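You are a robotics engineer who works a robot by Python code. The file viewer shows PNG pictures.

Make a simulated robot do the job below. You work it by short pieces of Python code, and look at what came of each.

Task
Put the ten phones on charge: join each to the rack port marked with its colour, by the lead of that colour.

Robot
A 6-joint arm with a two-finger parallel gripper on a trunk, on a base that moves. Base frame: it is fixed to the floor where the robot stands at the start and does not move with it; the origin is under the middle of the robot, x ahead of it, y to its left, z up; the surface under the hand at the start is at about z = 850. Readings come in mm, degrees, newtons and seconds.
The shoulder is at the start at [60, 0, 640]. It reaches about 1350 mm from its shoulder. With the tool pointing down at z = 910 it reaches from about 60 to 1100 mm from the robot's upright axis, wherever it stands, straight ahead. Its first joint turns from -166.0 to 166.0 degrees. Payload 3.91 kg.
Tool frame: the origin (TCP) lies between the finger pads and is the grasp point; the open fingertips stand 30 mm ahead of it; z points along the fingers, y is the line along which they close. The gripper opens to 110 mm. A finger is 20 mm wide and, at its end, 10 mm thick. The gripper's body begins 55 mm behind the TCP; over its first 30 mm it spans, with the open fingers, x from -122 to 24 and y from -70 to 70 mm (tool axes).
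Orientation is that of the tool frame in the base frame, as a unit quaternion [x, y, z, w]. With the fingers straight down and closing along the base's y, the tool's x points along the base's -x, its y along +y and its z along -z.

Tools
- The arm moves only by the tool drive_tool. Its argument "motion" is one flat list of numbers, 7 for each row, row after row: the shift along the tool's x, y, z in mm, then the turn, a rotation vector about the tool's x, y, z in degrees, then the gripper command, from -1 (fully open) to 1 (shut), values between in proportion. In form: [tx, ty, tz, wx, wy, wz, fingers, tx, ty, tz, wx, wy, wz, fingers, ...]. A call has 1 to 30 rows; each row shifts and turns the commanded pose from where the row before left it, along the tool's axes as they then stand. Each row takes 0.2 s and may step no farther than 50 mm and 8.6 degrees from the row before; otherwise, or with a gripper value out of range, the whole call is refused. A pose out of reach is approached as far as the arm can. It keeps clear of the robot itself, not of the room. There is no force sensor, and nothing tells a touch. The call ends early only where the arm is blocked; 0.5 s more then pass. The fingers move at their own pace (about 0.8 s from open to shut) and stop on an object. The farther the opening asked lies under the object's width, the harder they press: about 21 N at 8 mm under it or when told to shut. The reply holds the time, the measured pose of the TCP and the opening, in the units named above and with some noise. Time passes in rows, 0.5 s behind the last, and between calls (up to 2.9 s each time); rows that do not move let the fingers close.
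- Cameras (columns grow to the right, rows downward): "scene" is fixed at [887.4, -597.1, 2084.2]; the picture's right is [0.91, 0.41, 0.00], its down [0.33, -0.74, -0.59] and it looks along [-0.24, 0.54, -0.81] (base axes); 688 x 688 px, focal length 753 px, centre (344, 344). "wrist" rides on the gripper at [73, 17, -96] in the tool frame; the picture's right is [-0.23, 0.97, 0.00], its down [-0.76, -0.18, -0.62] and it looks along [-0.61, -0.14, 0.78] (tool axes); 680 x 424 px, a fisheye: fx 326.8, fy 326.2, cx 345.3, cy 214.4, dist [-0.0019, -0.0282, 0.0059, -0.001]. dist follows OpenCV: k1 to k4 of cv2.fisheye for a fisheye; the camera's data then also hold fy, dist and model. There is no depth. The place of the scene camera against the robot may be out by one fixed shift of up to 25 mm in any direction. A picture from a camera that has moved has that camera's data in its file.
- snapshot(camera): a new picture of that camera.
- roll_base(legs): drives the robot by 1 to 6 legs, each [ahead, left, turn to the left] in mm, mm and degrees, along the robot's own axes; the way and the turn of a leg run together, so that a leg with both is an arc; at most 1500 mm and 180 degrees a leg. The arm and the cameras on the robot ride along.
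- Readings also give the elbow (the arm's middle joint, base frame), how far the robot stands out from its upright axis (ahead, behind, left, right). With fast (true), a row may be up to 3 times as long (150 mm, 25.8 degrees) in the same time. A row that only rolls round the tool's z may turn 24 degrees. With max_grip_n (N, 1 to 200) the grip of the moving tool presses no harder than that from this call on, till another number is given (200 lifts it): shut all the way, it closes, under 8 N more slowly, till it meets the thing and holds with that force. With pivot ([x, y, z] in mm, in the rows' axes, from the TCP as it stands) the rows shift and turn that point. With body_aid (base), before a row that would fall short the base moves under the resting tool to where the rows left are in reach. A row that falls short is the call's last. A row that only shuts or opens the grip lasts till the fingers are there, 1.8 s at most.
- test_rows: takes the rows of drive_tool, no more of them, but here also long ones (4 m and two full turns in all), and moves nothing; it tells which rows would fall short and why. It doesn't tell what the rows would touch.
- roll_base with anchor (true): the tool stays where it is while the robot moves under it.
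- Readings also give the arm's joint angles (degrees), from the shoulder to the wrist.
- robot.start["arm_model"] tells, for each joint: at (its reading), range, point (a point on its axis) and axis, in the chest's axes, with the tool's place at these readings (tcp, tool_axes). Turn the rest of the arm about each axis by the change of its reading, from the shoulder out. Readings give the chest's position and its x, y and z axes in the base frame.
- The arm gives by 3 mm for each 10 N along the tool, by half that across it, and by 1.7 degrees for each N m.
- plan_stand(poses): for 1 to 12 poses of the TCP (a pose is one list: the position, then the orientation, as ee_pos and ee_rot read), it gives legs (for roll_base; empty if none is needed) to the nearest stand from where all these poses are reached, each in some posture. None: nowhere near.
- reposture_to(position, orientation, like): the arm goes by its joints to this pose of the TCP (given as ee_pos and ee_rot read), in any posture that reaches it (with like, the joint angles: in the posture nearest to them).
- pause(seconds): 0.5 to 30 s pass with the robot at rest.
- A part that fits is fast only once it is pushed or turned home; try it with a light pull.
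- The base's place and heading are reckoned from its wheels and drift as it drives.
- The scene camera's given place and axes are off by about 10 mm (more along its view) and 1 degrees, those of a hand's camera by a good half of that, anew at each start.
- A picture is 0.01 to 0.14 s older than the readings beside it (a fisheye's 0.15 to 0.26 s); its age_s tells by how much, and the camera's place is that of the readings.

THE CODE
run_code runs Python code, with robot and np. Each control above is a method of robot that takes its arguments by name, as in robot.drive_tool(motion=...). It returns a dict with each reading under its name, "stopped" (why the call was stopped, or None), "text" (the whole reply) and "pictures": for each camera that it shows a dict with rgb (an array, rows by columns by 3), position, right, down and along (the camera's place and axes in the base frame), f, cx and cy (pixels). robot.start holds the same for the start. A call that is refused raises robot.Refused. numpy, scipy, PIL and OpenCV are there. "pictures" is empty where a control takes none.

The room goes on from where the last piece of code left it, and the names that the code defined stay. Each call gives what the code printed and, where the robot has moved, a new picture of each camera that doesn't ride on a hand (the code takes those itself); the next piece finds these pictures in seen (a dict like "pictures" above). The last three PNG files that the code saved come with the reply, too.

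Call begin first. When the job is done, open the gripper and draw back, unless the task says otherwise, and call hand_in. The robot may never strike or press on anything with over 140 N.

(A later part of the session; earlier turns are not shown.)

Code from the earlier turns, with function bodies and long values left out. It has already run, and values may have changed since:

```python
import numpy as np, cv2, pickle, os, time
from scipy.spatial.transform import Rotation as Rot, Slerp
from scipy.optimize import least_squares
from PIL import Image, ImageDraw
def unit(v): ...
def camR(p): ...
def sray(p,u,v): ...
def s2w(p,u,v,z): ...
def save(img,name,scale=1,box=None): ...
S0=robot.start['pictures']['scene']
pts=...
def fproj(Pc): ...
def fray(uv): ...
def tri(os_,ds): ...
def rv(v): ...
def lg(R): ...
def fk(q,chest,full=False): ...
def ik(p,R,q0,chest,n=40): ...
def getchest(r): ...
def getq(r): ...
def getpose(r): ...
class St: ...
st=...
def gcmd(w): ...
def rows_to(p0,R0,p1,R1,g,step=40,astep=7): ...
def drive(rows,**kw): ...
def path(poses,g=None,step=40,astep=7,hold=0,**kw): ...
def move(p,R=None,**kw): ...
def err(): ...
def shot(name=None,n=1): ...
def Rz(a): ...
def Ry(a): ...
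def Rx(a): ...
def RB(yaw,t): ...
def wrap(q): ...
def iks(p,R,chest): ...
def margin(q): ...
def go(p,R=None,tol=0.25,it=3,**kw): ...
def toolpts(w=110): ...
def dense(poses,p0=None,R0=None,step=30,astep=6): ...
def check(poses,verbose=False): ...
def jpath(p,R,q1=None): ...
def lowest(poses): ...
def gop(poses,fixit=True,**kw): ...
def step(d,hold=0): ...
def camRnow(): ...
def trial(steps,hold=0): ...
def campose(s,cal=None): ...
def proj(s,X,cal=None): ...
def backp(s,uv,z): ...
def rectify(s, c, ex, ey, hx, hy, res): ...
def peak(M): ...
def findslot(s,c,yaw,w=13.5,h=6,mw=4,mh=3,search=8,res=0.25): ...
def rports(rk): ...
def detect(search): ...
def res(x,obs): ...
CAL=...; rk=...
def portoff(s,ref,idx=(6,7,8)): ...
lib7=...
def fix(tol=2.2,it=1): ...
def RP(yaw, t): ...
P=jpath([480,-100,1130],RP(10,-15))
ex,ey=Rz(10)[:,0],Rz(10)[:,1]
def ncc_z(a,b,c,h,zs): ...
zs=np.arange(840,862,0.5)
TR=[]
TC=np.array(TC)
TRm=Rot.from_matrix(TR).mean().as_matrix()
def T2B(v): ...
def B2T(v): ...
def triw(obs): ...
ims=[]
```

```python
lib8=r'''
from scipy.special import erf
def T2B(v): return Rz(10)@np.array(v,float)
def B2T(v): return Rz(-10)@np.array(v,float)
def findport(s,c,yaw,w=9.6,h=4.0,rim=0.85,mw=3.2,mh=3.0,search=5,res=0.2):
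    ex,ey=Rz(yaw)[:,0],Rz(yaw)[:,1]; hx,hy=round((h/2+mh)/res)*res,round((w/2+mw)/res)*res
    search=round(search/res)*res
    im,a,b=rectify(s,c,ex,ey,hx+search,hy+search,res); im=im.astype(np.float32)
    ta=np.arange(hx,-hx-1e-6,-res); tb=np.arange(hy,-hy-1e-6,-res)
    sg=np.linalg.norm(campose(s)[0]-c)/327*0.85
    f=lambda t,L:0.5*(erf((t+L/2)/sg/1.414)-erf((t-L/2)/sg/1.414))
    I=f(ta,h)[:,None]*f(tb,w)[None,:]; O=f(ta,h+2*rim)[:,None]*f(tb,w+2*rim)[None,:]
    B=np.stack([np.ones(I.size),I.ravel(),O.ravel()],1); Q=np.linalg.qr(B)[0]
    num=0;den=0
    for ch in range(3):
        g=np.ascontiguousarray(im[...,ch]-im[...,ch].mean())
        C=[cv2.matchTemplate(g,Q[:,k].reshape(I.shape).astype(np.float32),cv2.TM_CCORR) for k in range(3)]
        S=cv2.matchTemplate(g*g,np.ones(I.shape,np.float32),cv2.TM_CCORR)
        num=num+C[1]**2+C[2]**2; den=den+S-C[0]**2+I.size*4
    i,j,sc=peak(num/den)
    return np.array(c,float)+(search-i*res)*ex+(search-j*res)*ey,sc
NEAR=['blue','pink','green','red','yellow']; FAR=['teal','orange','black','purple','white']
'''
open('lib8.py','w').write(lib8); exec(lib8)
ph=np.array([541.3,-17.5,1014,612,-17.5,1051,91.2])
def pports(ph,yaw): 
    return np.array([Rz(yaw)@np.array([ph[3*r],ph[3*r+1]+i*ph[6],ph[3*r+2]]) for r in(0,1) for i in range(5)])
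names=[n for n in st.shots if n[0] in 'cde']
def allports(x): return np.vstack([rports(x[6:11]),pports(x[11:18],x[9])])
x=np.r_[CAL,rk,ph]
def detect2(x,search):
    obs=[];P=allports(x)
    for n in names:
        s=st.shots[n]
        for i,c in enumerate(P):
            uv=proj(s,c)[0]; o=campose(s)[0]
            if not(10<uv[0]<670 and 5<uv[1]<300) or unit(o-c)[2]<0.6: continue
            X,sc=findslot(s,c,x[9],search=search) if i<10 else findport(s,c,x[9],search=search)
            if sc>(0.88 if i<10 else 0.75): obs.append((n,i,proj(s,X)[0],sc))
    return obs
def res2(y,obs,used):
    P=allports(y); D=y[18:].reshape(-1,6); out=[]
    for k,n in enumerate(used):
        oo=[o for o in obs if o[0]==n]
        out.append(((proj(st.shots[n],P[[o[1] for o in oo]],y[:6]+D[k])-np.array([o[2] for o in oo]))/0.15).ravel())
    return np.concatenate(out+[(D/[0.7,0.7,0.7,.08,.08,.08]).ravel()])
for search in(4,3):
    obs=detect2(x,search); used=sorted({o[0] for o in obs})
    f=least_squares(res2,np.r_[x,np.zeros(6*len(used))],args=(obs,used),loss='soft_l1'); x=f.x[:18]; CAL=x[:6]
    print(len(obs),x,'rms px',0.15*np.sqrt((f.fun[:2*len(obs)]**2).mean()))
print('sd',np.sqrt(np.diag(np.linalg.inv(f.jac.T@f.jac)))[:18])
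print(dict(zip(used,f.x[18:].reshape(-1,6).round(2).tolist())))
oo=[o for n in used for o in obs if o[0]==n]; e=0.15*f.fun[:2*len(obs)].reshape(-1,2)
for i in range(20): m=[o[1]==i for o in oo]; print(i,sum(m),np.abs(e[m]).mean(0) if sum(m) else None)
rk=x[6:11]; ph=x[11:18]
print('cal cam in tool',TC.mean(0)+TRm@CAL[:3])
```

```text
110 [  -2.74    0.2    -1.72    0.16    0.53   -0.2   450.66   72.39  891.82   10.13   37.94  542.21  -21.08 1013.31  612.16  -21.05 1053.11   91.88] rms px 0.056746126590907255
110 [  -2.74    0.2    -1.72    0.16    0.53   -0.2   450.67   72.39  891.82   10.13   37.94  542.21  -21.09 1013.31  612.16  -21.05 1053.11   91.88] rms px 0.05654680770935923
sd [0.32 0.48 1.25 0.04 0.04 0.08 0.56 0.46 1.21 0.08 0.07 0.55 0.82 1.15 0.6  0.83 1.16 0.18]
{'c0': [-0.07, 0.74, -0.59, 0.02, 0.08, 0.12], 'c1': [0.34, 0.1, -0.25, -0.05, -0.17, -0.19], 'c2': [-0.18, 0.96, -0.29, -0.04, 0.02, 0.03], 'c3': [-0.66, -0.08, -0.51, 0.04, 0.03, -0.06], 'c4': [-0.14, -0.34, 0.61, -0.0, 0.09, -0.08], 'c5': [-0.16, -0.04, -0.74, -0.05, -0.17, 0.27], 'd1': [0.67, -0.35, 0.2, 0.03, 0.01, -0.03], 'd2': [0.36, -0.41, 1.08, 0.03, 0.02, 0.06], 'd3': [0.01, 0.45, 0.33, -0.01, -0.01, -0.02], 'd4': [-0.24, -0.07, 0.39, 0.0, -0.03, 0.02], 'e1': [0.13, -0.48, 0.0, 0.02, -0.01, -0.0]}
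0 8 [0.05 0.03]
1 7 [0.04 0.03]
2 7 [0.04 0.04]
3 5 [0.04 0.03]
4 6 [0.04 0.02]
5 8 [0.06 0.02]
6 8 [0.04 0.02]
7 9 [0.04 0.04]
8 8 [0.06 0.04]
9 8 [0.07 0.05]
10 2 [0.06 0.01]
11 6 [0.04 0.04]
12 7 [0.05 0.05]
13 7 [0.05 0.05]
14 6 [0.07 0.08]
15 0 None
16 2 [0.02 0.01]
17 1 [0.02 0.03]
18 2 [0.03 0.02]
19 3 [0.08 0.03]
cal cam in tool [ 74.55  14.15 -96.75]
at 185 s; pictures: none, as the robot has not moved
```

```python
def res3(y): 
    y=y.copy(); return np.r_[res2(y,obs,used),(y[10]-38)*1000,(y[17]-92)*1000]
f=least_squares(res3,f.x,loss='linear'); x=f.x[:18]; CAL=x[:6].copy(); print(x)
PORTS=allports(x); YAW=x[9]
print((PORTS-PORTS[0])@Rz(YAW))
uv0=np.array([(580,755),(592,723),(603,693),(614,663),(625,633),(636,605),(646,577),(656,551),(666,525),(676,500),(662,710),(690,629),(715,556),(739,487),(761,424),(742,700),(767,618),(790,541),(812,471),(832,406)])/2-0.25
Rs=Rot.from_matrix(camR(S0)).as_matrix()
def sproj(X,c=None):
    c=SC if c is None else c
    P=(np.atleast_2d(X)-S0['position']-c[:3])@(Rs@rv(np.radians(c[3:]))); return 344+S0['f']*P[:,:2]/P[:,2:]
# extra points from the wrist views: knots on the table
k1=backp(st.shots['e4'],(938-680,631-424),849.5)[0]; k2=backp(st.shots['e4'],(930-680,697-424),849.5)[0]
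Xs=np.vstack([PORTS,k1,k2]); uvs=np.vstack([uv0,[190+1036/4-.5,420+732/4-.5],[190+1195/4-.5,420+861/4-.5]])
g=least_squares(lambda c:np.r_[(sproj(Xs,c)-uvs).ravel()/0.3,c[:3]/25,c[3:]/1.5],np.zeros(6)); SC=g.x; print(SC,np.abs(g.fun[:44]).max()*0.3)
def sback(u,v,z):
    o=S0['position']+SC[:3]; d=Rs@rv(np.radians(SC[3:]))@np.array([(u-344)/S0['f'],(v-344)/S0['f'],1]); return o+d*(z-o[2])/d[2]
for k,(u,v,z) in pts.items(): 
    X=sback(u/2-.25,v/2-.25,z); print(k,X.round(),(Rz(-YAW)@X).round())
pickle.dump(dict(CAL=CAL,PORTS=PORTS,YAW=YAW,SC=SC),open('cal.pk','wb'))
```

```text
[  -2.81    0.32   -1.98    0.16    0.52   -0.21  450.75   72.06  891.58   10.16   38.    542.36  -21.57 1013.3   612.39  -21.53 1053.16   92.  ]
[[  0.     0.     0.  ]
 [  0.    38.     0.  ]
 [ -0.    76.     0.  ]
 [  0.   114.     0.  ]
 [ -0.   152.     0.  ]
 [ -0.   190.     0.  ]
 [  0.   228.     0.  ]
 [ -0.   266.     0.  ]
 [  0.   304.     0.  ]
 [ -0.   342.     0.  ]
 [ 85.97 -13.   121.73]
 [ 85.97  79.   121.73]
 [ 85.97 171.   121.73]
 [ 85.97 263.   121.73]
 [ 85.97 355.   121.73]
 [156.   -12.97 161.59]
 [156.    79.03 161.59]
 [156.   171.03 161.59]
 [156.   263.03 161.59]
 [156.   355.03 161.59]]
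[ -6.88  -7.3  -12.59   0.28  -0.52  -0.82] 0.5717470993239147
tableFR [ 420. -386.  850.] [ 345. -454.  850.]
tableFL [203. 822. 850.] [344. 774. 850.]
tableBL [781. 932. 850.] [933. 780. 850.]
tableB [1004. -256.  850.] [ 943. -429.  850.]
plate1 [420. -11. 853.] [411. -85. 853.]
plate2 [649.  31. 853.] [644. -84. 853.]
plate3 [558. 520. 853.] [641. 413. 853.]
plate4 [334. 476. 853.] [413. 409. 853.]
rackbot [420.  39. 853.] [421. -35. 853.]
rackbot2 [480.  54. 853.] [482. -32. 853.]
portblue [450.  73. 890.] [456.  -7. 890.]
portgreen [390. 410. 890.] [457. 335. 890.]
blueA [ 430. -128.  855.] [ 401. -202.  855.]
blueC [ 435. -156.  855.] [ 400. -231.  855.]
blueloop [695. -84. 852.] [ 669. -205.  852.]
orA [ 480. -286.  855.] [ 423. -366.  855.]
orC [ 495. -311.  855.] [ 432. -393.  855.]
whA [ 565. -172.  855.] [ 526. -269.  855.]
whC [ 560. -199.  855.] [ 516. -295.  855.]
pkA [ 645. -274.  855.] [ 587. -384.  855.]
pkC [ 647. -303.  855.] [ 583. -413.  855.]
redA [553. -36. 855.] [ 538. -133.  855.]
redC [560. -63. 855.] [ 540. -161.  855.]
yA [ 828. -165.  855.] [ 786. -309.  855.]
yC [ 846. -143.  855.] [ 807. -290.  855.]
tealA [839. -48. 855.] [ 817. -195.  855.]
tealC [835. -20. 855.] [ 818. -167.  855.]
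grA [896.  20. 855.] [ 885. -139.  855.]
grC [893.  46. 855.] [ 887. -112.  855.]
bkA [866. 112. 855.] [872. -42. 855.]
bkC [849. 133. 855.] [860. -19. 855.]
puA [287. 701. 855.] [406. 639. 855.]
puC [284. 673. 855.] [398. 612. 855.]
puloop [554. 678. 852.] [665. 569. 852.]
phblue [ 533.   83. 1000.] [ 540.  -13. 1000.]
phteal [ 592.  123. 1000.] [ 605.   16. 1000.]
phyel [ 469.  448. 1000.] [ 540.  359. 1000.]
phwh [ 524.  504. 1000.] [ 605.  403. 1000.]
holder [544.  30. 853.] [541. -67. 853.]
holder2 [614.  42. 853.] [611. -67. 853.]
at 185 s; pictures: none, as the robot has not moved
```

```python
PT=PORTS@Rz(YAW); ORG=np.zeros(3); ZT=849.5
lib9=r'''
def T2B(v): return np.array(v,float)@Rz(YAW).T+ORG
def B2T(v): return (np.array(v,float)-ORG)@Rz(YAW)
OBS={'table':([345,-455,800],[950,1800,849.5]),'wall':([940,-2000,0],[2000,3000,3000]),'near':([535,-59,850],[550,385,1014]),'far':([605,-59,850],[620,385,1054]),
 'hold':([525,-68,850],[627,395,935]),'rack':([420,-35,850],[483,361,892]),'other':([380,830,850],[940,1500,1150])}
def toolpts(w=110):
    P=[]
    for s in(-1,1):
        for x in(-10,10):
            for z in(30,15,0,-20,-40):
                for y in(w/2,w/2+(10 if z>0 else 16)): P.append([x,s*y,z])
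    for x in(-24,24):
        for y in(-70,-35,0,35,70):
            for z in(-55,-85,-120): P.append([x,y,z])
    for x in(-122,-95,-70):
        for y in(-35,0,35):
            for z in(-55,-85,-115,-150): P.append([x,y,z])
    return np.array(P,float)
def armpts(q,ch,p,R,w):
    pp,RR,P,A=fk(q,ch,True); T=toolpts(w)@R.T+p; pts=[T]; rad=[np.zeros(len(T))]; nm=['tool']*len(T)
    for a,b,r,n,k in((P[1],P[2],70,14,'upper'),(P[2],P[4],52,16,'fore'),(P[4]-25*A[4],P[4]+25*A[4],52,3,'wrist'),(P[4],p-100*R[:,2],42,4,'flange'),(p+R@[73,17,-96],p+R@[80,17,-125],24,2,'cam')):
        pts.append(a+np.linspace(0,1,n)[:,None]*(b-a)); rad.append(np.full(n,r)); nm+=[k]*n
    return np.vstack(pts),np.concatenate(rad),nm
def check(poses,verbose=False,w=None,q=None,ch=None,p0=None,R0=None,need=8,skip=()):
    ch=getchest(st.r) if ch is None else ch; q=getq(st.r) if q is None else q; mm=999; Q=[]; ee=0; jump=0; cl={}
    w=max(st.r['opening'],55*(1-st.g)) if w is None else w
    for p,R in dense(poses,p0,R0,step=20,astep=5):
        q2,e=ik(p,R,q,ch); jump=max(jump,np.abs(q2-q).max()); q=q2; Q.append(q); ee=max(ee,e); mm=min(mm,margin(q))
        X,rad,nm=armpts(q,ch,p,R,w); X=B2T(X)
        for k,(lo,hi) in OBS.items():
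            d=np.maximum(np.array(lo)-X,X-np.array(hi)); d=np.linalg.norm(np.maximum(d,0),axis=1)+np.minimum(d.max(1),0)-rad
            for part in set(nm):
                v=d[[n==part for n in nm]].min()
                if v<cl.get((k,part),40): cl[(k,part)]=round(float(v),1)
    ok=mm>1.5 and ee<1 and jump<40 and all(v>=need for k,v in cl.items() if k not in skip)
    if verbose or not ok: print('ok' if ok else 'NOT OK','margin %.1f ikerr %.1f jump %.1f'%(mm,ee,jump),'q end',q.round(),'j7',np.min(Q,0)[5].round(),np.max(Q,0)[5].round(),cl)
    return ok
def gop(poses,fixit=True,skip=(),need=8,**kw):
    if not check(poses,skip=skip,need=need): raise RuntimeError('path not ok')
    path(poses,**kw)
    return fix() if fixit else None
def topview(s,c,z=None,hx=40,hy=50,res=0.2):
    c=np.array([c[0],c[1],ZT+6 if z is None else z]); return rectify(s,T2B(c),Rz(YAW)[:,0],Rz(YAW)[:,1],hx,hy,res)[0]
'''
open('lib9.py','w').write(lib9); exec(lib9)
gop([([560,-100,1160],RP(10,-15))])
P=jpath(T2B([400,612,1150]),RP(175,0)); check(P,True)
gop(P)
gop([(T2B([395,612,930]),RP(175,0))],hold=3,g=gcmd(60)); s=shot('p1',2)
save(s['rgb'],'w.png',2); save(topview(s,(400,620),res=0.12),'w2.png')
print(st.r['joint angles'],st.r['opening'])
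```

```text
ok margin 2.8 ikerr 0.0 jump 1.9 q end [ -71.   14.   66.   -0.  101. -104.] j7 -104.0 -22.0 {}
[-72.1, 11.2, 0.0, 91.4, -0.1, 77.4, -102.7] 60.0
at 199 s; pictures: scene, w.png, w2.png
```

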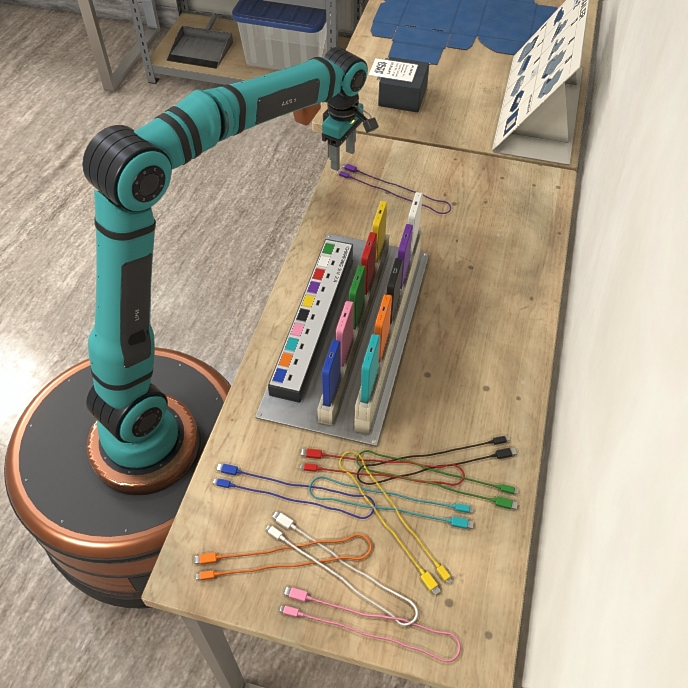

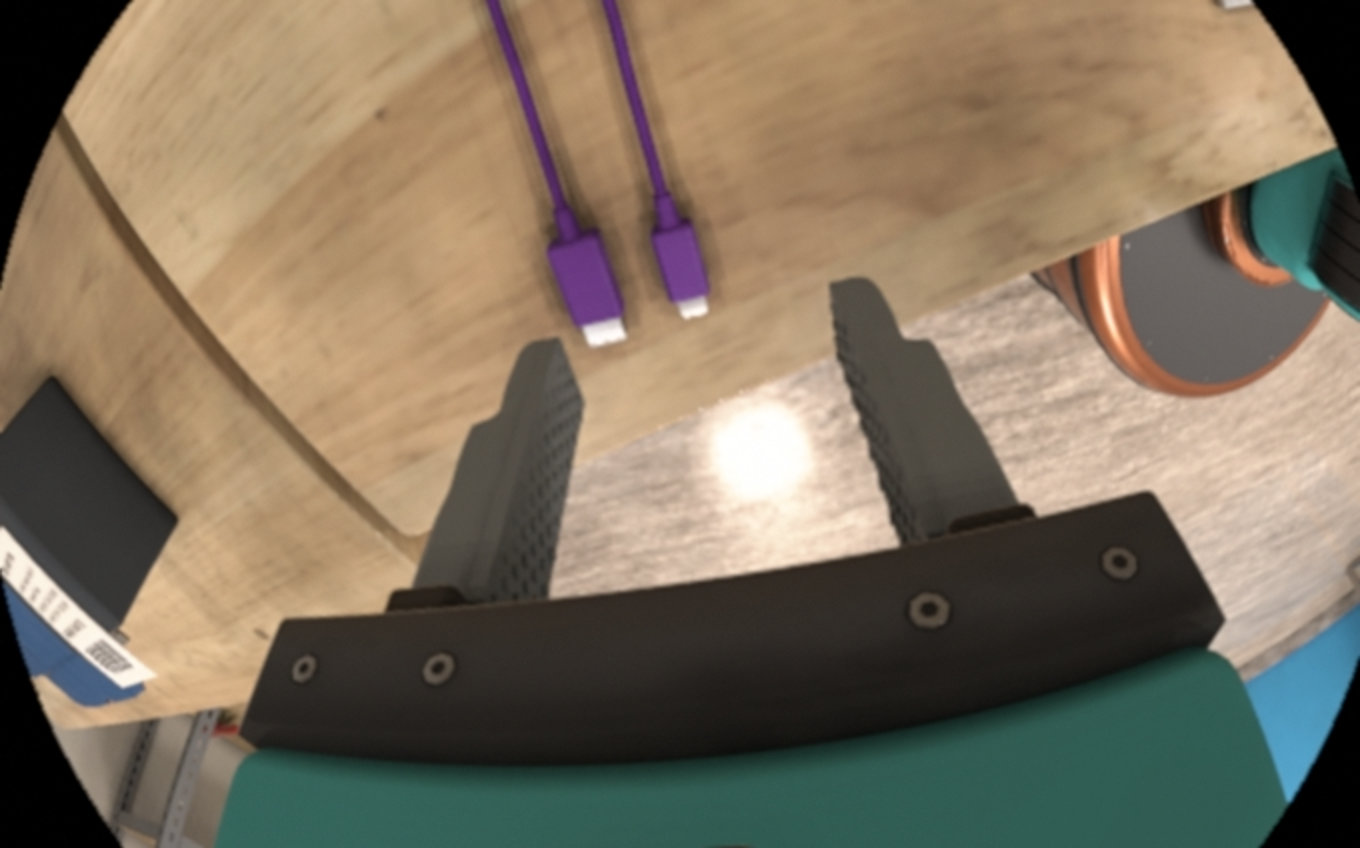

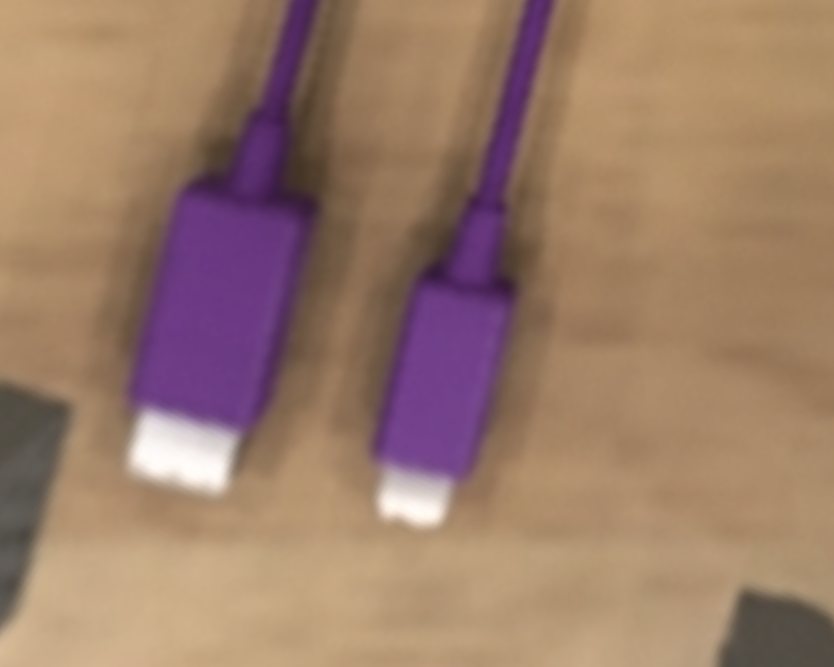

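```python
c=T2B([400,624,ZT+4])
def viewpose(c,R,d=25): return (c-(22+d)*R[:,2],R)
V=[('p2',RP(180,-38),30),('p3',RP(180,35),25),('p4',RP(90,25),25),('p5',RP(0,35),30)]
ims=[]
for n,R,d in V:
    p,_=viewpose(c,R,d)
    gop([(st.p+[0,0,30],st.R),(p+[0,0,30],R),(p,R)],hold=3,g=gcmd(80)); s=shot(n,3)
    u,v=proj(s,c)[0]; ims.append(np.array(Image.fromarray(s['rgb']).crop((int(u-85),int(v-60),int(u+85),int(v+60))).resize((680,480),Image.BICUBIC)))
save(np.vstack([np.hstack(ims[:2]),np.hstack(ims[2:4])]),'w.png')
```

```text
at 214 s; pictures: scene, w.png
```

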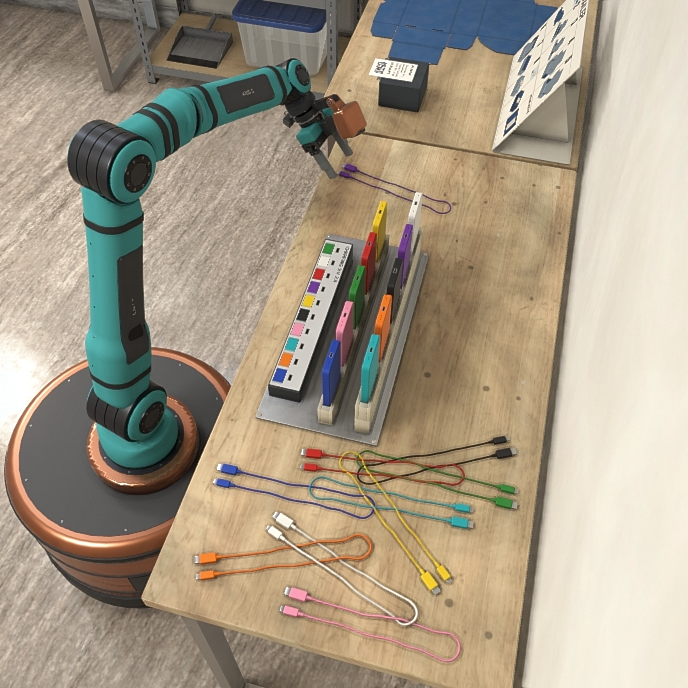

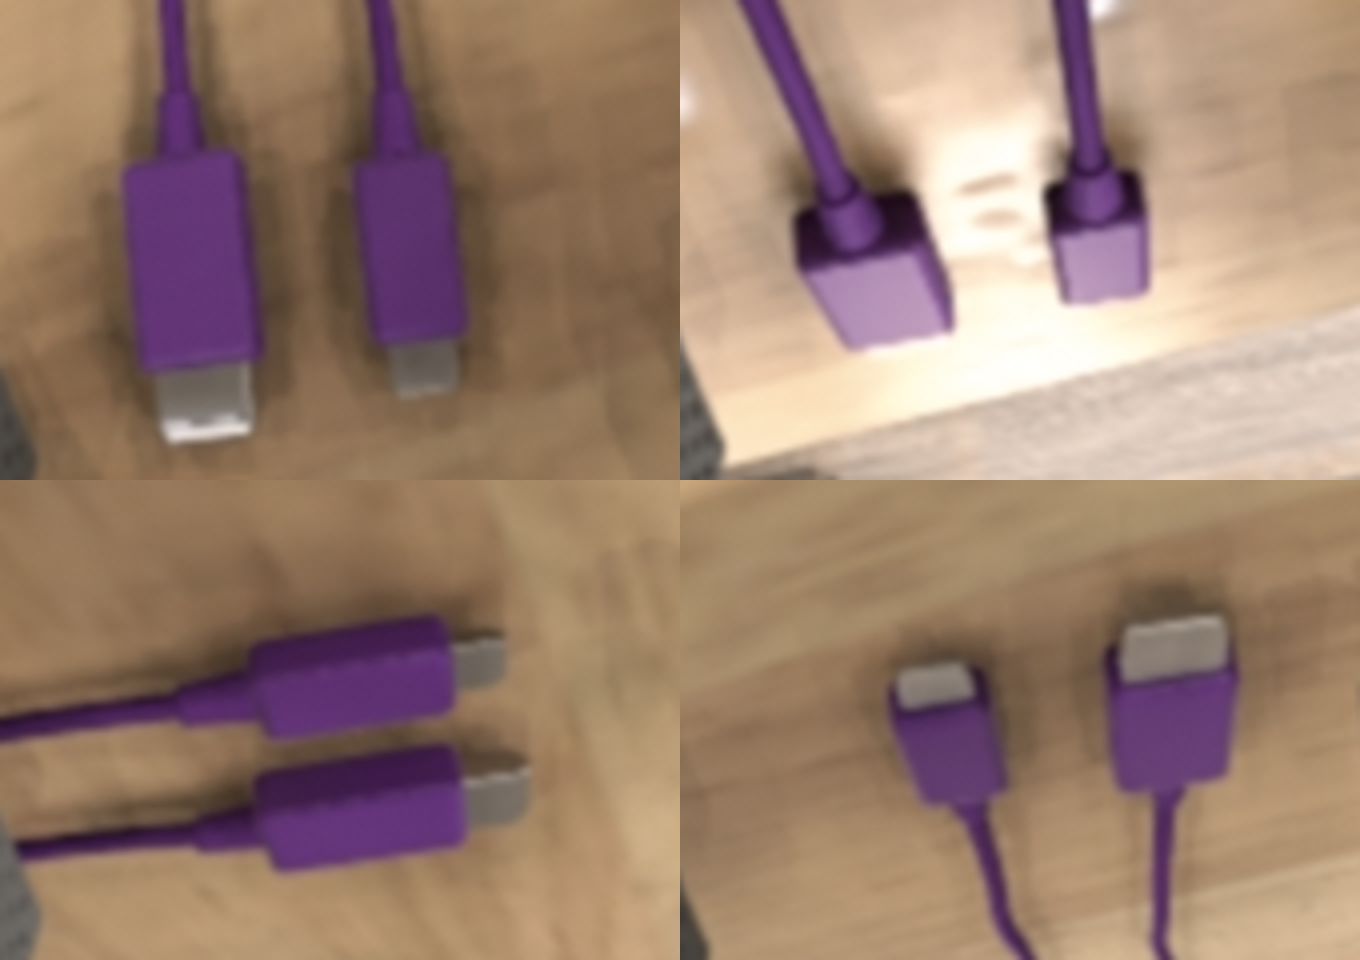

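```python
lib10=r'''
DIM={'C':np.array([24,12,6.5,6.5,8.3,2.6]),'A':np.array([28,16,8,10,12,4.5])}
def boxes(d):
    L,W,H,l,w,h=d
    return [(np.array([-L,-W/2,-H/2]),np.array([0,W/2,H/2])),(np.array([0,-w/2,-h/2]),np.array([l,w/2,h/2]))]
def hitbox(o,X,lo,hi,eps=0.3):
    D=X-o; n=np.linalg.norm(D,axis=1); D=D/n[:,None]; D=np.where(np.abs(D)<1e-9,1e-9,D)
    t1=(lo-o)/D; t2=(hi-o)/D; tn=np.minimum(t1,t2).max(1); tf=np.maximum(t1,t2).min(1)
    return (tn<tf)&(tn<n-eps)&(tf>0)
def edgesamples(d,oc,step=1.0,inset=1.2):
    # oc: camera in plug frame. returns (box, unit coords, axis, silhouette flag)
    out=[]
    for bi,(lo,hi) in enumerate(boxes(d)):
        for ax in range(3):
            u,v=[k for k in range(3) if k!=ax]
            for su in(0,1):
                for sv in(0,1):
                    vu=(oc[u]>hi[u]) if su else (oc[u]<lo[u]); vv=(oc[v]>hi[v]) if sv else (oc[v]<lo[v])
                    if not(vu or vv): continue
                    if bi==1 and ((u==0 and su==0)): continue
                    Ln=hi[ax]-lo[ax]; m=max(1,int((Ln-2*inset)/step)+1)
                    for t in (np.linspace(inset,Ln-inset,m)/Ln if m>1 else [0.5]):
                        c=np.zeros(3); c[ax]=t; c[u]=su; c[v]=sv; out.append([bi,*c,ax,vu!=vv])
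    E=np.array(out,float); X=epts(E,d); L=d[0]
    occ=np.zeros(len(E),bool)
    for lo,hi in boxes(d)+[(np.array([-L-10,-3.3,-3.3]),np.array([-L,3.3,3.3])),(np.array([-L-45,-2.6,-2.6]),np.array([-L,2.6,2.6]))]:
        occ|=hitbox(oc,X,lo+0.05,hi-0.05)
    return E[~occ]
def epts(E,d):
    B=boxes(d); lo=np.array([b[0] for b in B])[E[:,0].astype(int)]; hi=np.array([b[1] for b in B])[E[:,0].astype(int)]
    return lo+E[:,1:4]*(hi-lo)
def edgefind(img,uv,nrm,rng):
    t=np.arange(-rng-1,rng+1.01,0.25); P=(uv[:,None,:]+t[None,:,None]*nrm[:,None,:]).astype(np.float32)
    I=cv2.remap(img,P[...,0],P[...,1],cv2.INTER_CUBIC)
    G=np.linalg.norm(I[:,8:]-I[:,:-8],axis=2)/2; tt=t[4:-4]
    Gw=G*np.exp(-0.5*(tt/(0.9*rng))**2); k=np.clip(Gw.argmax(1),1,len(tt)-2); r=np.arange(len(uv))
    for _ in range(4): k=np.clip(k+(G[r,k+1]>G[r,k])*1-((G[r,k-1]>G[r,k])&(G[r,k+1]<=G[r,k]))*1,1,len(tt)-2)
    den=G[r,k-1]-2*G[r,k]+G[r,k+1]; dk=np.clip(0.5*(G[r,k-1]-G[r,k+1])/np.minimum(den,-1e-6),-1,1)
    ok=(k>1)&(k<len(tt)-2)&(G[r,k]>4)
    return tt[k]+0.25*dk,ok*np.minimum(G[r,k]/15,1)
def measure(img,tocam,oc,d,rng,sil_only=False,occl=None):
    E=edgesamples(d,oc)
    if sil_only: E=E[E[:,5]>0]
    if occl is not None: E=E[~occl(epts(E,d))]
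    X=epts(E,d); T=np.eye(3)[E[:,4].astype(int)]
    uv=fproj(tocam(X)); tg=fproj(tocam(X+0.3*T))-uv; tg/=np.linalg.norm(tg,axis=1)[:,None]+1e-9; nrm=np.stack([-tg[:,1],tg[:,0]],1)
    off,w=edgefind(img,uv,nrm,rng)
    return E,uv+off[:,None]*nrm,nrm,w*np.where(E[:,5]>0,1,0.5)
def overlay(rgb,segs,centre,half=(60,45),sc=6,dots=None):
    x0,y0=int(centre[0]-half[0]),int(centre[1]-half[1])
    im=Image.fromarray(rgb).crop((x0,y0,x0+2*half[0],y0+2*half[1])).resize((2*half[0]*sc,2*half[1]*sc),Image.BICUBIC); dr=ImageDraw.Draw(im)
    for uv,col in segs:
        for u,v in uv:
            x,y=(u-x0+.5)*sc,(v-y0+.5)*sc; dr.ellipse([x-1,y-1,x+1,y+1],fill=col)
    return np.array(im)
'''
open('lib10.py','w').write(lib10); exec(lib10)
vs=['p1','p2','p3','p4','p5']
def pl(y,k): # pose + dims
    o=y[10*k:10*k+10]; d=o[4:10]; return np.array([o[0],o[1],y[20]+d[2]/2]),Rz(o[2])@Ry(o[3]),d
cC=T2B([400-(472-333)*0.12,620-(422-417)*0.12,0]); cA=T2B([400-(420-333)*0.12,620+(417-195)*0.12,0])
y=np.r_[cC[:2],YAW+168,0,DIM['C'],cA[:2],YAW+166.5,0,DIM['A'],ZT,np.zeros(6*5)]
def tc(y,k,i):
    p,R,d=pl(y,k); o,Rc=campose(st.shots[vs[i]],CAL+y[21+6*i:27+6*i]); return (lambda X:(X@R.T+p-o)@Rc),R.T@(o-p),d
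for rng in(6,5,4,3,2,2,1.5):
    M={}
    for k in range(2):
        for i,n in enumerate(vs):
            f_,oc,d=tc(y,k,i); M[k,i]=measure(st.shots[n]['rgb'].astype(np.float32),f_,oc,d,rng,sil_only=rng>2.5)
    def rr(y):
        out=[]
        for (k,i),(E,q,nrm,w) in M.items():
            f_,oc,d=tc(y,k,i); out.append(((fproj(f_(epts(E,d)))-q)*nrm).sum(1)*w/0.5)
        return np.concatenate(out+[(y[21:].reshape(-1,6)/[.7,.7,.7,.08,.08,.08]).ravel(),[y[3]/1,y[13]/1]]+([(y[4:10]-DIM['C'])*5,(y[14:20]-DIM['A'])*5] if rng>3.5 else []))
    f=least_squares(rr,y,loss='cauchy'); y=f.x; print(rng,y[:10],y[10:20],y[20])
ims=[]
for i,n in enumerate(vs+['p2']):
    i=vs.index(n); segs=[]
    for k in range(2):
        f_,oc,d=tc(y,k,i); segs.append((fproj(f_(epts(edgesamples(d,oc,0.5,0),d))),(0,255,0)))
    ims.append(overlay(st.shots[n]['rgb'],segs,np.vstack([s[0] for s in segs]).mean(0),(65,42),5))
save(np.vstack([np.hstack(ims[i:i+2]) for i in(0,2,4)]),'w.png'); print(y[21:].reshape(-1,6))
```

```text
6 [269.38 677.22 175.99   4.53  22.96  11.85   6.73   6.92   8.08   2.57] [270.97 705.37 174.6    4.76  27.09  14.85   7.71   9.8   11.96   1.64] 849.4264346387346
5 [269.49 676.95 176.1    0.05  22.52  11.8    6.38   6.79   8.26   0.89] [271.38 704.68 175.35   0.09  26.42  14.78   7.38   9.36  12.11   0.02] 852.840465052384
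4 [269.41 676.95 176.07   0.03  22.54  11.83   6.34   6.73   8.22   0.94] [271.35 704.68 175.36   0.01  26.43  14.77   7.38   9.36  12.14  -0.2 ] 852.859431478632
3 [269.45 676.94 176.1    0.12  22.56  11.87   6.23   7.14   8.21  -0.09] [271.34 704.69 175.55  -0.03  26.52  14.89   7.27   9.35  11.98   0.14] 852.1724081193144
2 [269.38 676.84 176.14   0.14  22.55  11.81   6.23   6.97   8.03   0.05] [271.31 704.49 175.34   0.48  26.37  14.84   7.21   9.29  12.05  -0.02] 853.2133679198299
2 [269.3  676.78 176.11   0.44  22.5   11.8    6.18   6.93   8.     0.13] [271.22 704.41 175.29   0.73  26.33  14.84   7.15   9.24  12.04   0.07] 853.4799725869915
1.5 [269.42 676.84 176.13   0.25  22.54  11.78   6.23   6.93   8.02   0.32] [271.37 704.42 175.32   0.8   26.27  14.8    7.23   9.27  12.06   0.07] 853.6625604927553
[[ 0.46  0.34 -0.16 -0.01  0.04 -0.03]
 [ 0.3  -0.16  0.06 -0.   -0.    0.  ]
 [ 0.07 -0.37 -0.24 -1.04 -0.02  0.01]
 [ 0.7   0.06  0.36 -0.89  0.01 -0.02]
 [ 0.68 21.44  7.19  6.94  0.    0.03]]
at 214 s; pictures: w.png
```

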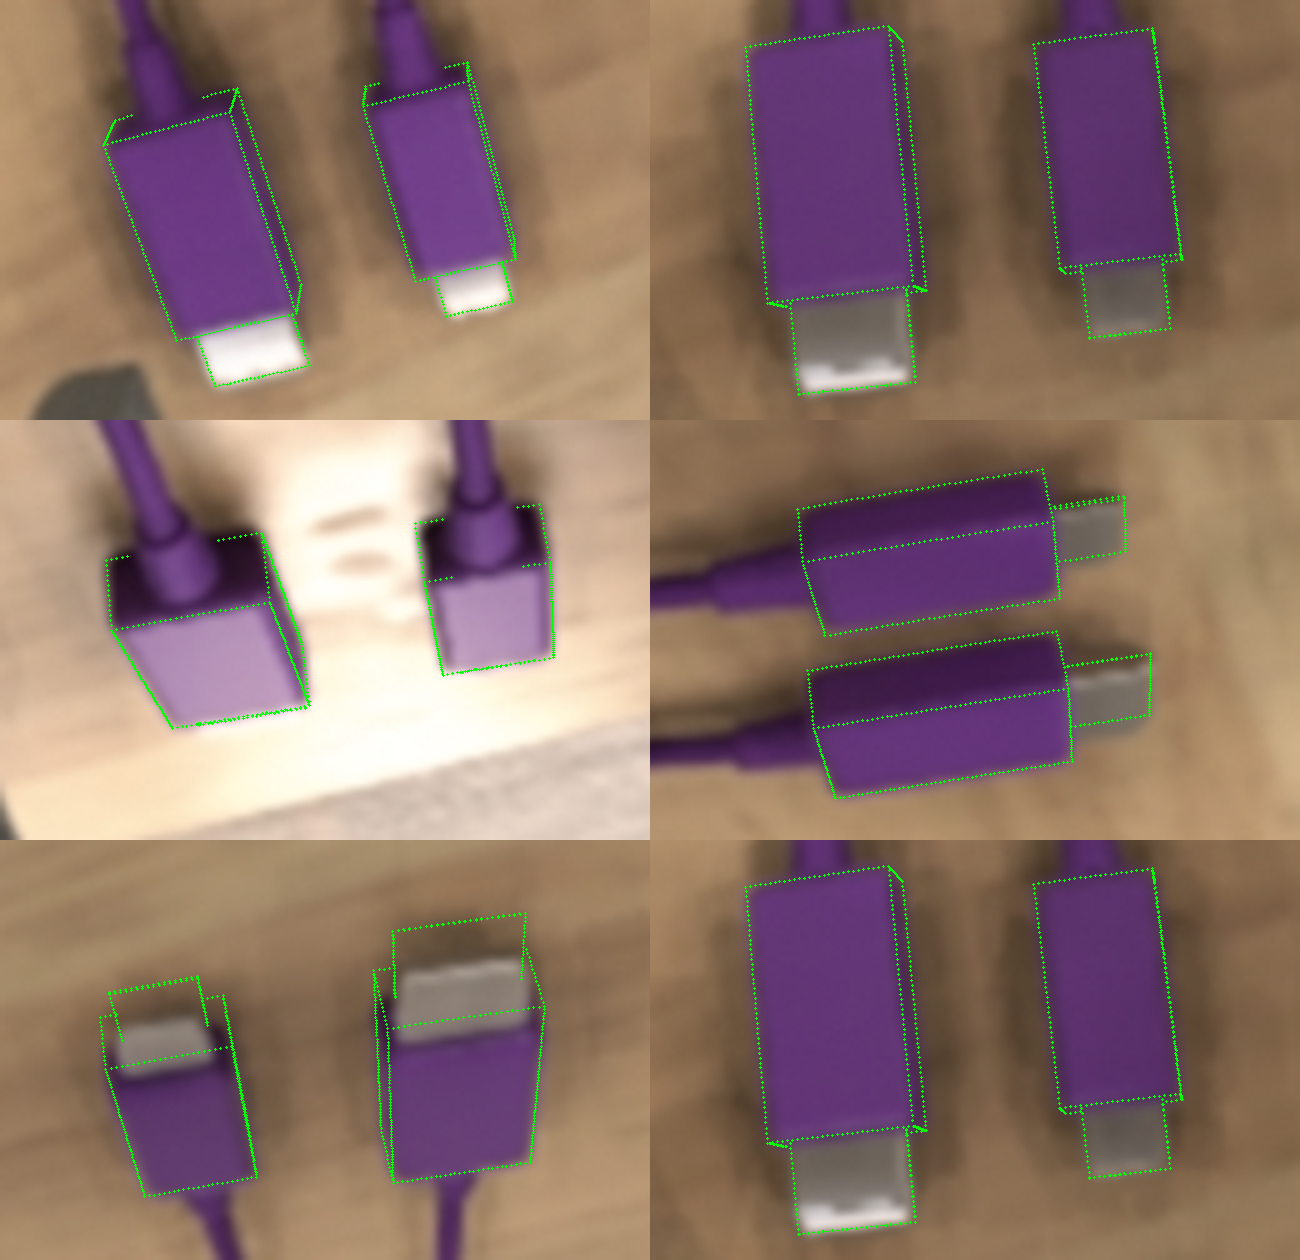

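```python
cen={n:proj(st.shots[n],c)[0] for n in vs}
def px(n,x,y_): return (int(cen[n][0]-85)+x/4-0.375,int(cen[n][1]-60)+y_/4-0.375)
# centre of the front top edge of each body
oC=[('p1',(690/2,298/2)),('p2',px('p2',420,341)),('p3',px('p3',1106-680,298)),('p4',px('p4',452,684-480)),('p5',px('p5',940-680,710-480))]
oA=[('p1',(598/2,321/2)),('p2',px('p2',200,367)),('p3',px('p3',898-680,342)),('p4',px('p4',464,812-480)),('p5',px('p5',1174-680,683-480))]
XC,e=triw(oC); print(XC,np.round(e,1)); XA,e=triw(oA); print(XA,np.round(e,1))
y=np.r_[XC[:2],176.1,0,DIM['C'],XA[:2],175.3,0,DIM['A'],XC[2]-6.5,np.zeros(6*5)]
def rob(r): return np.sign(r)*np.sqrt(np.log1p(r*r))
for rng in(3,3,2.5,2,2,1.5):
    M={}
    for k in range(2):
        for i,n in enumerate(vs):
            f_,oc,d=tc(y,k,i); M[k,i]=measure(st.shots[n]['rgb'].astype(np.float32),f_,oc,d,rng,sil_only=rng>2.5)
    def rr(y):
        out=[]
        for (k,i),(E,q,nrm,w) in M.items():
            f_,oc,d=tc(y,k,i); out.append(0.5*rob(((fproj(f_(epts(E,d)))-q)*nrm).sum(1)*w/0.5))
        return np.concatenate(out+[(y[21:].reshape(-1,6)/[.7,.7,.7,.08,.08,.08]).ravel(),[y[3]/1,y[13]/1,(y[9]-2.6)*5,(y[19]-4.5)*5]])
    f=least_squares(rr,y); y=f.x; print(rng,y[:10],y[10:20],y[20])
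ims=[]
for i,n in enumerate(vs+['p2']):
    i=vs.index(n); segs=[]
    for k in range(2):
        f_,oc,d=tc(y,k,i); segs.append((fproj(f_(epts(edgesamples(d,oc,0.5,0),d))),(0,255,0)))
    ims.append(overlay(st.shots[n]['rgb'],segs,np.vstack([s[0] for s in segs]).mean(0),(65,42),5))
save(np.vstack([np.hstack(ims[i:i+2]) for i in(0,2,4)]),'w.png'); print(y[21:].reshape(-1,6))
```

```text
[269.28 676.88 856.87] [0.7 0.5 0.6 0.5 0.4]
[271.18 704.52 857.99] [0.9 0.4 0.1 1.1 0.8]
3 [269.41 676.93 176.07   0.94  23.01  11.74   6.33   6.71   8.04   2.58] [271.34 704.73 175.43   0.82  26.96  14.96   7.3    9.02  11.44   4.47] 850.9904739296436
3 [269.55 676.85 176.14   0.56  22.75  11.8    6.23   6.7    8.     2.56] [271.43 704.61 175.59   0.28  26.81  14.94   7.23   8.88  11.25   4.49] 851.3108138121122
2.5 [269.34 676.85 176.08   1.25  22.64  11.87   6.14   6.7    8.17   2.54] [271.25 704.57 175.58   1.02  26.71  14.99   7.17   8.85  11.69   4.39] 851.2067959647183
2 [269.26 676.9  176.06   1.18  22.75  11.88   6.18   6.71   8.13   2.54] [271.18 704.61 175.64   1.06  26.74  14.97   7.24   8.82  11.82   4.39] 851.0839514605849
2 [269.27 676.9  176.06   1.2   22.78  11.88   6.16   6.71   8.13   2.55] [271.17 704.6  175.67   1.06  26.75  14.96   7.24   8.78  11.84   4.4 ] 851.0916039276716
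1.5 [269.25 676.95 176.05   0.99  22.85  11.88   6.22   6.68   8.13   2.56] [271.16 704.63 175.74   0.94  26.82  14.94   7.29   8.73  11.89   4.38] 851.0489777287656
[[ 0.49 -0.44 -0.2   0.01  0.02  0.  ]
 [ 0.39 -0.24  0.84  0.    0.01  0.01]
 [-0.4   0.41 -0.15 -0.02 -0.02 -0.  ]
 [ 0.38  0.74 -0.26 -0.04  0.02 -0.01]
 [ 0.24 -0.31 -0.27  0.02  0.01 -0.  ]]
at 214 s; pictures: w.png
```

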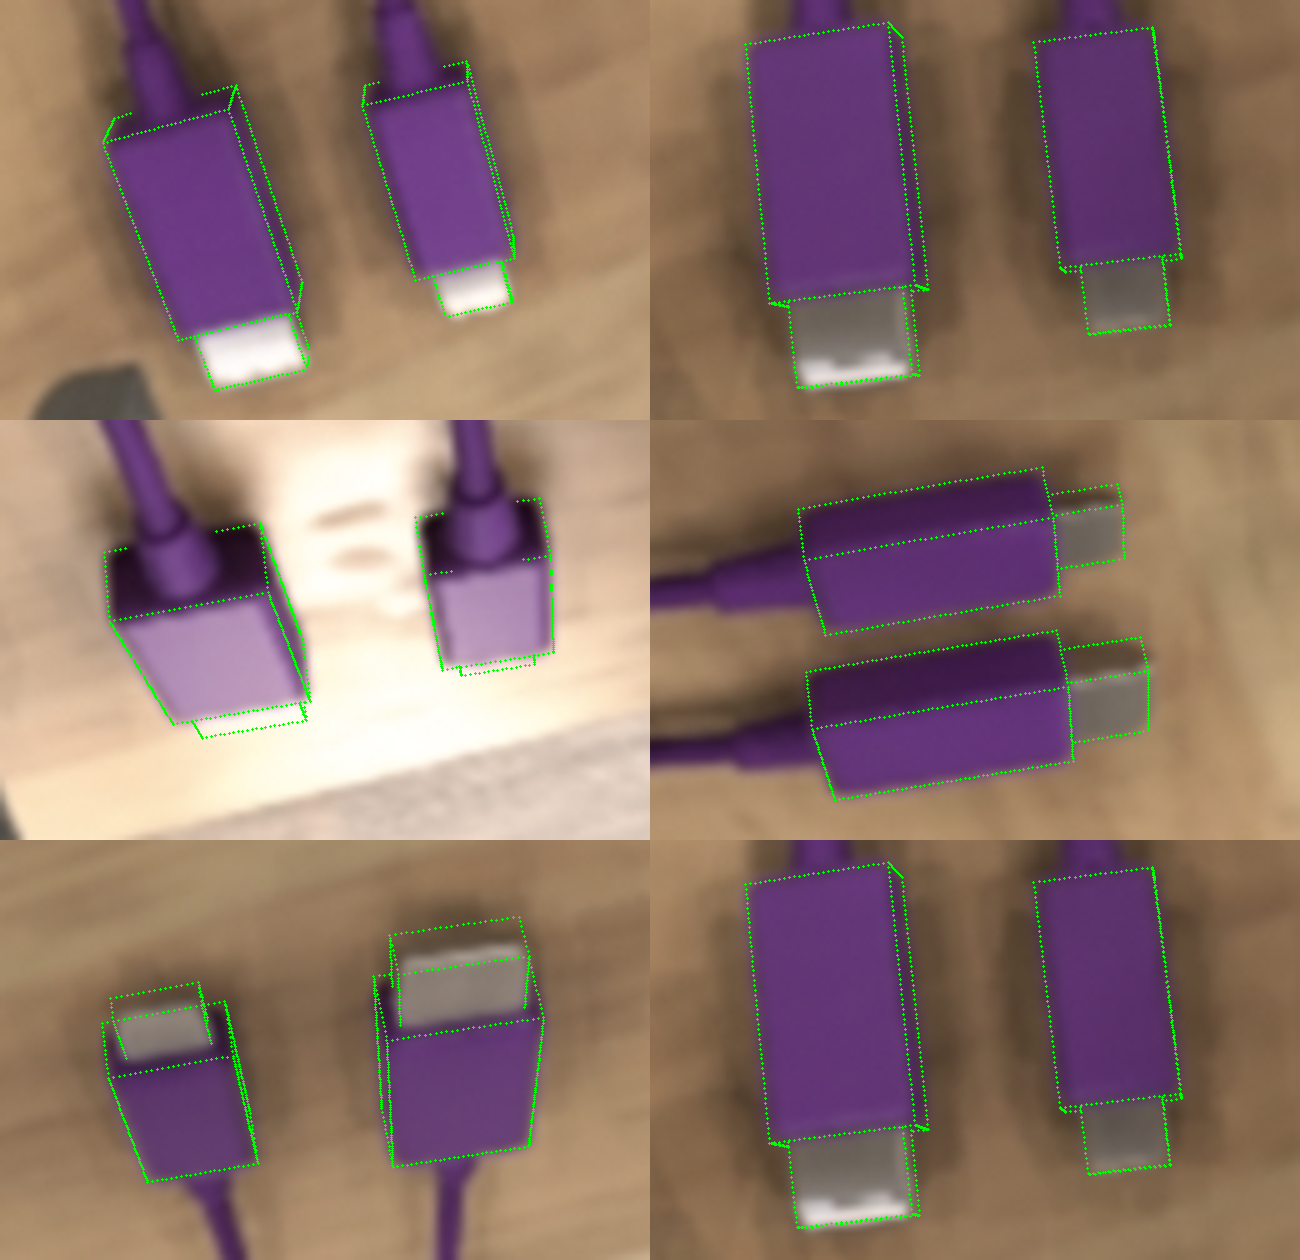

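```python
DIM={'C':np.array([22.9,11.9,6.3,6.7,8.2,2.6]),'A':np.array([26.9,15,7.3,9.2,11.9,4.4])}; ZT=850.8
CT_p=TC.mean(0)+TRm@CAL[:3]; CT_R=TRm@rv(np.radians(CAL[3:]))
lib11=r'''
def rob(r): return np.sign(r)*np.sqrt(np.log1p(r*r))
def fit_table(s,kind,p0,yaw0,rngs=(4,3,2,1.5),z=None):
    d=DIM[kind]; o,Rc=campose(s); img=s['rgb'].astype(np.float32); z=(ZT if z is None else z)+d[2]/2
    y=np.array([p0[0],p0[1],yaw0,0.])
    def tc(y):
        p=np.array([y[0],y[1],z+y[3]]);R=Rz(y[2]); return (lambda X:(X@R.T+p-o)@Rc),R.T@(o-p)
    for rng in rngs:
        f_,oc=tc(y); E,q,nrm,w=measure(img,f_,oc,d,rng,sil_only=rng>2.5); w=w*np.where(E[:,0]==1,0.3,1); X=epts(E,d)
        f=least_squares(lambda y:np.r_[0.5*rob(((fproj(tc(y)[0](X))-q)*nrm).sum(1)*w/0.5),y[3]/0.3],y); y=f.x
    f_,oc=tc(y); uv=fproj(f_(epts(edgesamples(d,oc,0.6,0),d)))
    return np.array([y[0],y[1],z]),y[2],overlay(s['rgb'],[(uv,(0,255,0))],uv.mean(0),(60,45),4)
def pickpose(p,yaw,kind,side=0,dz=0.3,t=40,back=None):
    R=RP(yaw,t); a=Rz(yaw)[:,0]; b=Rz(yaw)[:,1]
    back={'C':15.5,'A':17.5}[kind] if back is None else back
    L=np.array([p[0],p[1],ZT+dz])-back*a+side*b
    return L-R@np.array([10,0,30.]),R
def crop(s,centre=(345,175),half=(85,60),sc=4): return overlay(s['rgb'],[],centre,half,sc)
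def grid(ims,n=2,name='w.png'):
    h=max(i.shape[0] for i in ims); w=max(i.shape[1] for i in ims); m=-(-len(ims)//n); G=np.zeros((m*h,n*w,3),np.uint8)
    for k,i in enumerate(ims): G[k//n*h:k//n*h+i.shape[0],k%n*w:k%n*w+i.shape[1]]=i
    save(G,name)
def projtool(X): return fproj((np.atleast_2d(X)-CT_p)@CT_R)
def fingerlines(w):
    out=[]
    for sg in(-1,1):
        for a,b in(([10,0,-10],[10,0,30]),([10,0,30],[-10,0,30]),([-10,0,30],[-10,0,-10]),([10,0,30],[10,sg*10,30])):
            out.append(np.array(a)+np.linspace(0,1,25)[:,None]*(np.array(b)-a)+[0,sg*w/2,0])
    return projtool(np.vstack(out))
'''
open('lib11.py','w').write(lib11); exec(lib11)
pC=np.array([269.27,676.9,854]); yC=176.1
p,R=pickpose(pC,yC,'C',side=1)
print('side dir',Rz(yC)[:,1],'A is at',np.array([271.2,704.6])-pC[:2])
gop([(st.p+[0,0,40],st.R),(p+[0,0,70],RP(90,20)),(p+[0,0,60],R),(p+[0,0,15],R)],g=gcmd(18),hold=4,skip=[('table','tool')])
s=shot('q1',2); pp,yy,im=fit_table(s,'C',pC,yC); print(pp,yy,st.r['opening'])
grid([im,overlay(s['rgb'],[(fingerlines(st.r['opening']),(255,0,0))],(345,175),(85,60),4)])
```

```text
side dir [-0.07 -1.    0.  ] A is at [ 1.93 27.7 ]
[268.91 676.02 853.95] 175.58504153465913 17.7
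at 221 s; pictures: scene, w.png
```

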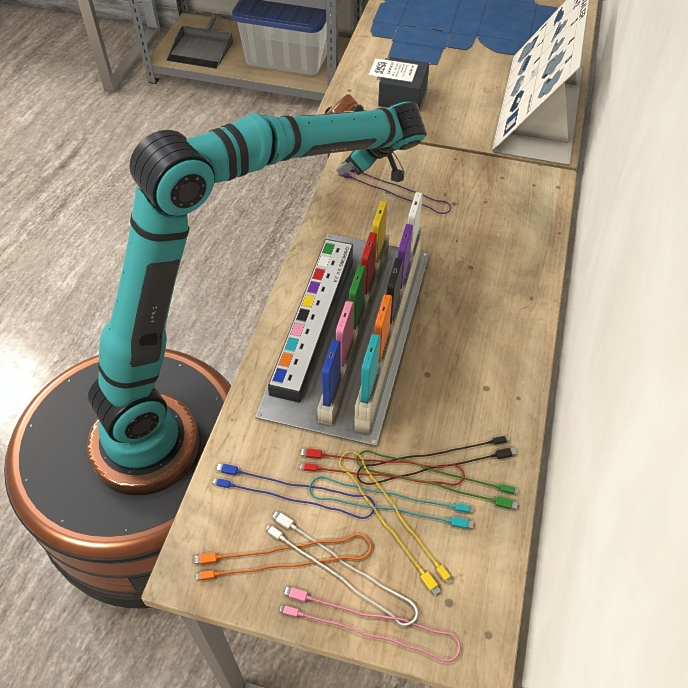

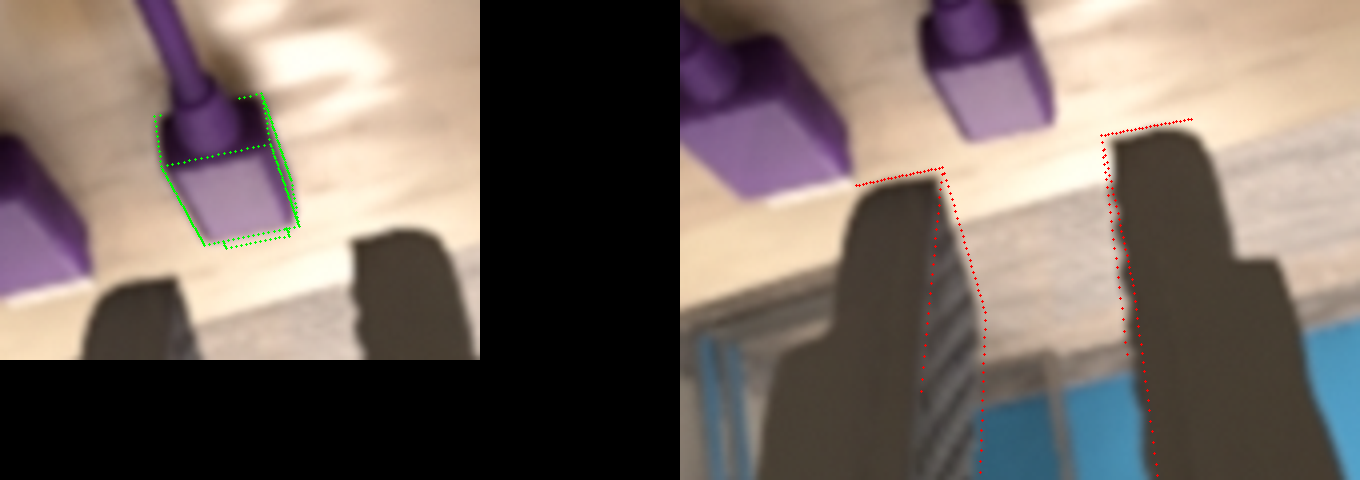

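```python
lib12=r'''
def RH(th,yaw=0,roll=0):   # plug axes (a,b,n) in the tool frame; th = angle between plug axis and tool z
    t=np.radians(th); a=np.array([-np.sin(t),0,np.cos(t)]); n=np.array([-np.cos(t),0,-np.sin(t)])
    return np.array([a,np.cross(n,a),n]).T@Rz(yaw)@Rx(roll)
def fit_hand(s,kind,p0,th0,sig=(2,0.7,2,4,1,1),rngs=(4,3,2,1.5),w=None,init=None):
    # y: front-face centre shifts along (a,b,n) of the prior, then th,yaw,roll
    d=DIM[kind]; img=s['rgb'].astype(np.float32); R0=RH(th0); w=s['r']['opening'] if w is None else w
    def pose(y): return p0+R0@y[:3],RH(th0+y[3],y[4],y[5])
    def tc(y):
        p,R=pose(y); return (lambda X:(X@R.T+p-CT_p)@CT_R),R.T@(CT_p-p)
    y=np.zeros(6) if init is None else np.array(init,float); wf=max(w,d[1])
    for rng in rngs:
        p,R=pose(y)
        occl=lambda X:hitbox(CT_p,X@R.T+p,np.array([-10.3,wf/2-0.6,-50]),np.array([10.3,wf/2+10,30.3]),-0.3)|hitbox(CT_p,X@R.T+p,np.array([-10.3,-wf/2-10,-50]),np.array([10.3,-wf/2+0.6,30.3]),-0.3)
        f_,oc=tc(y); E,q,nrm,ww=measure(img,f_,oc,d,rng,sil_only=rng>3.5,occl=occl); ww=ww*np.where(E[:,0]==1,0.5,1); X=epts(E,d)
        f=least_squares(lambda y:np.r_[0.6*rob(((fproj(tc(y)[0](X))-q)*nrm).sum(1)*ww/0.5),y/np.array(sig)],y); y=f.x
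    f_,oc=tc(y); E=edgesamples(d,oc,0.7,0); X=epts(E,d); p,R=pose(y); uv=fproj(f_(X[~occl(X)]))
    return dict(p=p,R=R,y=y,th=th0+y[3],kind=kind,tip=p+R[:,0]*d[3],im=overlay(s['rgb'],[(uv,(0,255,0))],uv.mean(0),(45,36),6))
def plug_in_tool(pw,yaw,p=None,R=None):
    p=st.p if p is None else p; R=st.R if R is None else R
    return R.T@(pw-p)
'''
open('lib12.py','w').write(lib12); exec(lib12)
p,R=pickpose((pp+pC)/2,yC,'C',side=0.7,dz=0)
ims=[]
for dz in(6,3,2,1,0,-1,-2):
    move(p+[0,0,dz],R,hold=3); s=shot('q2',1)
    h=fit_hand(s,'C',plug_in_tool(pC,yC),50,sig=(0.5,2,3,0.3,1,0.3),rngs=(5,4,3,2,1.5))
    print(dz,'read',err()[0],'Lcorner above plug bottom',-((h['p']-[10,0,30])@h['R'][:,2])+DIM['C'][2]/2,h['y'])
    ims.append(h['im'])
grid([ims[0],ims[-1]])
```

```text
6 read [-0.1  -0.82 -0.41] Lcorner above plug bottom 6.2076608485293345 [ 0.28 -1.63 -0.25  0.   -0.51 -0.08]
3 read [-0.1  -1.02  0.09] Lcorner above plug bottom 2.6112426529945276 [ 0.21 -1.19  0.34  0.   -0.02 -0.07]
2 read [-1.6  -0.52  0.29] Lcorner above plug bottom 2.3827133954328796 [ 0.16 -1.22 -0.43  0.02 -0.23 -0.06]
1 read [-1.5  -0.12  0.89] Lcorner above plug bottom 2.0421908523841292 [ 0.27 -0.76 -1.09  0.01 -0.46 -0.06]
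0 read [-1.8  -0.12  0.39] Lcorner above plug bottom 0.08103313949583058 [ 0.06 -1.25 -0.12  0.03  0.05 -0.05]
-1 read [-1.8   0.28  0.99] Lcorner above plug bottom -0.23169899778258385 [ 0.19 -0.79 -0.8   0.04 -0.12 -0.07]
-2 read [-1.8   0.18  1.89] Lcorner above plug bottom -0.2089915247876113 [ 0.13 -0.93 -1.83  0.02  0.11 -0.05]
at 227 s; pictures: scene, w.png
```

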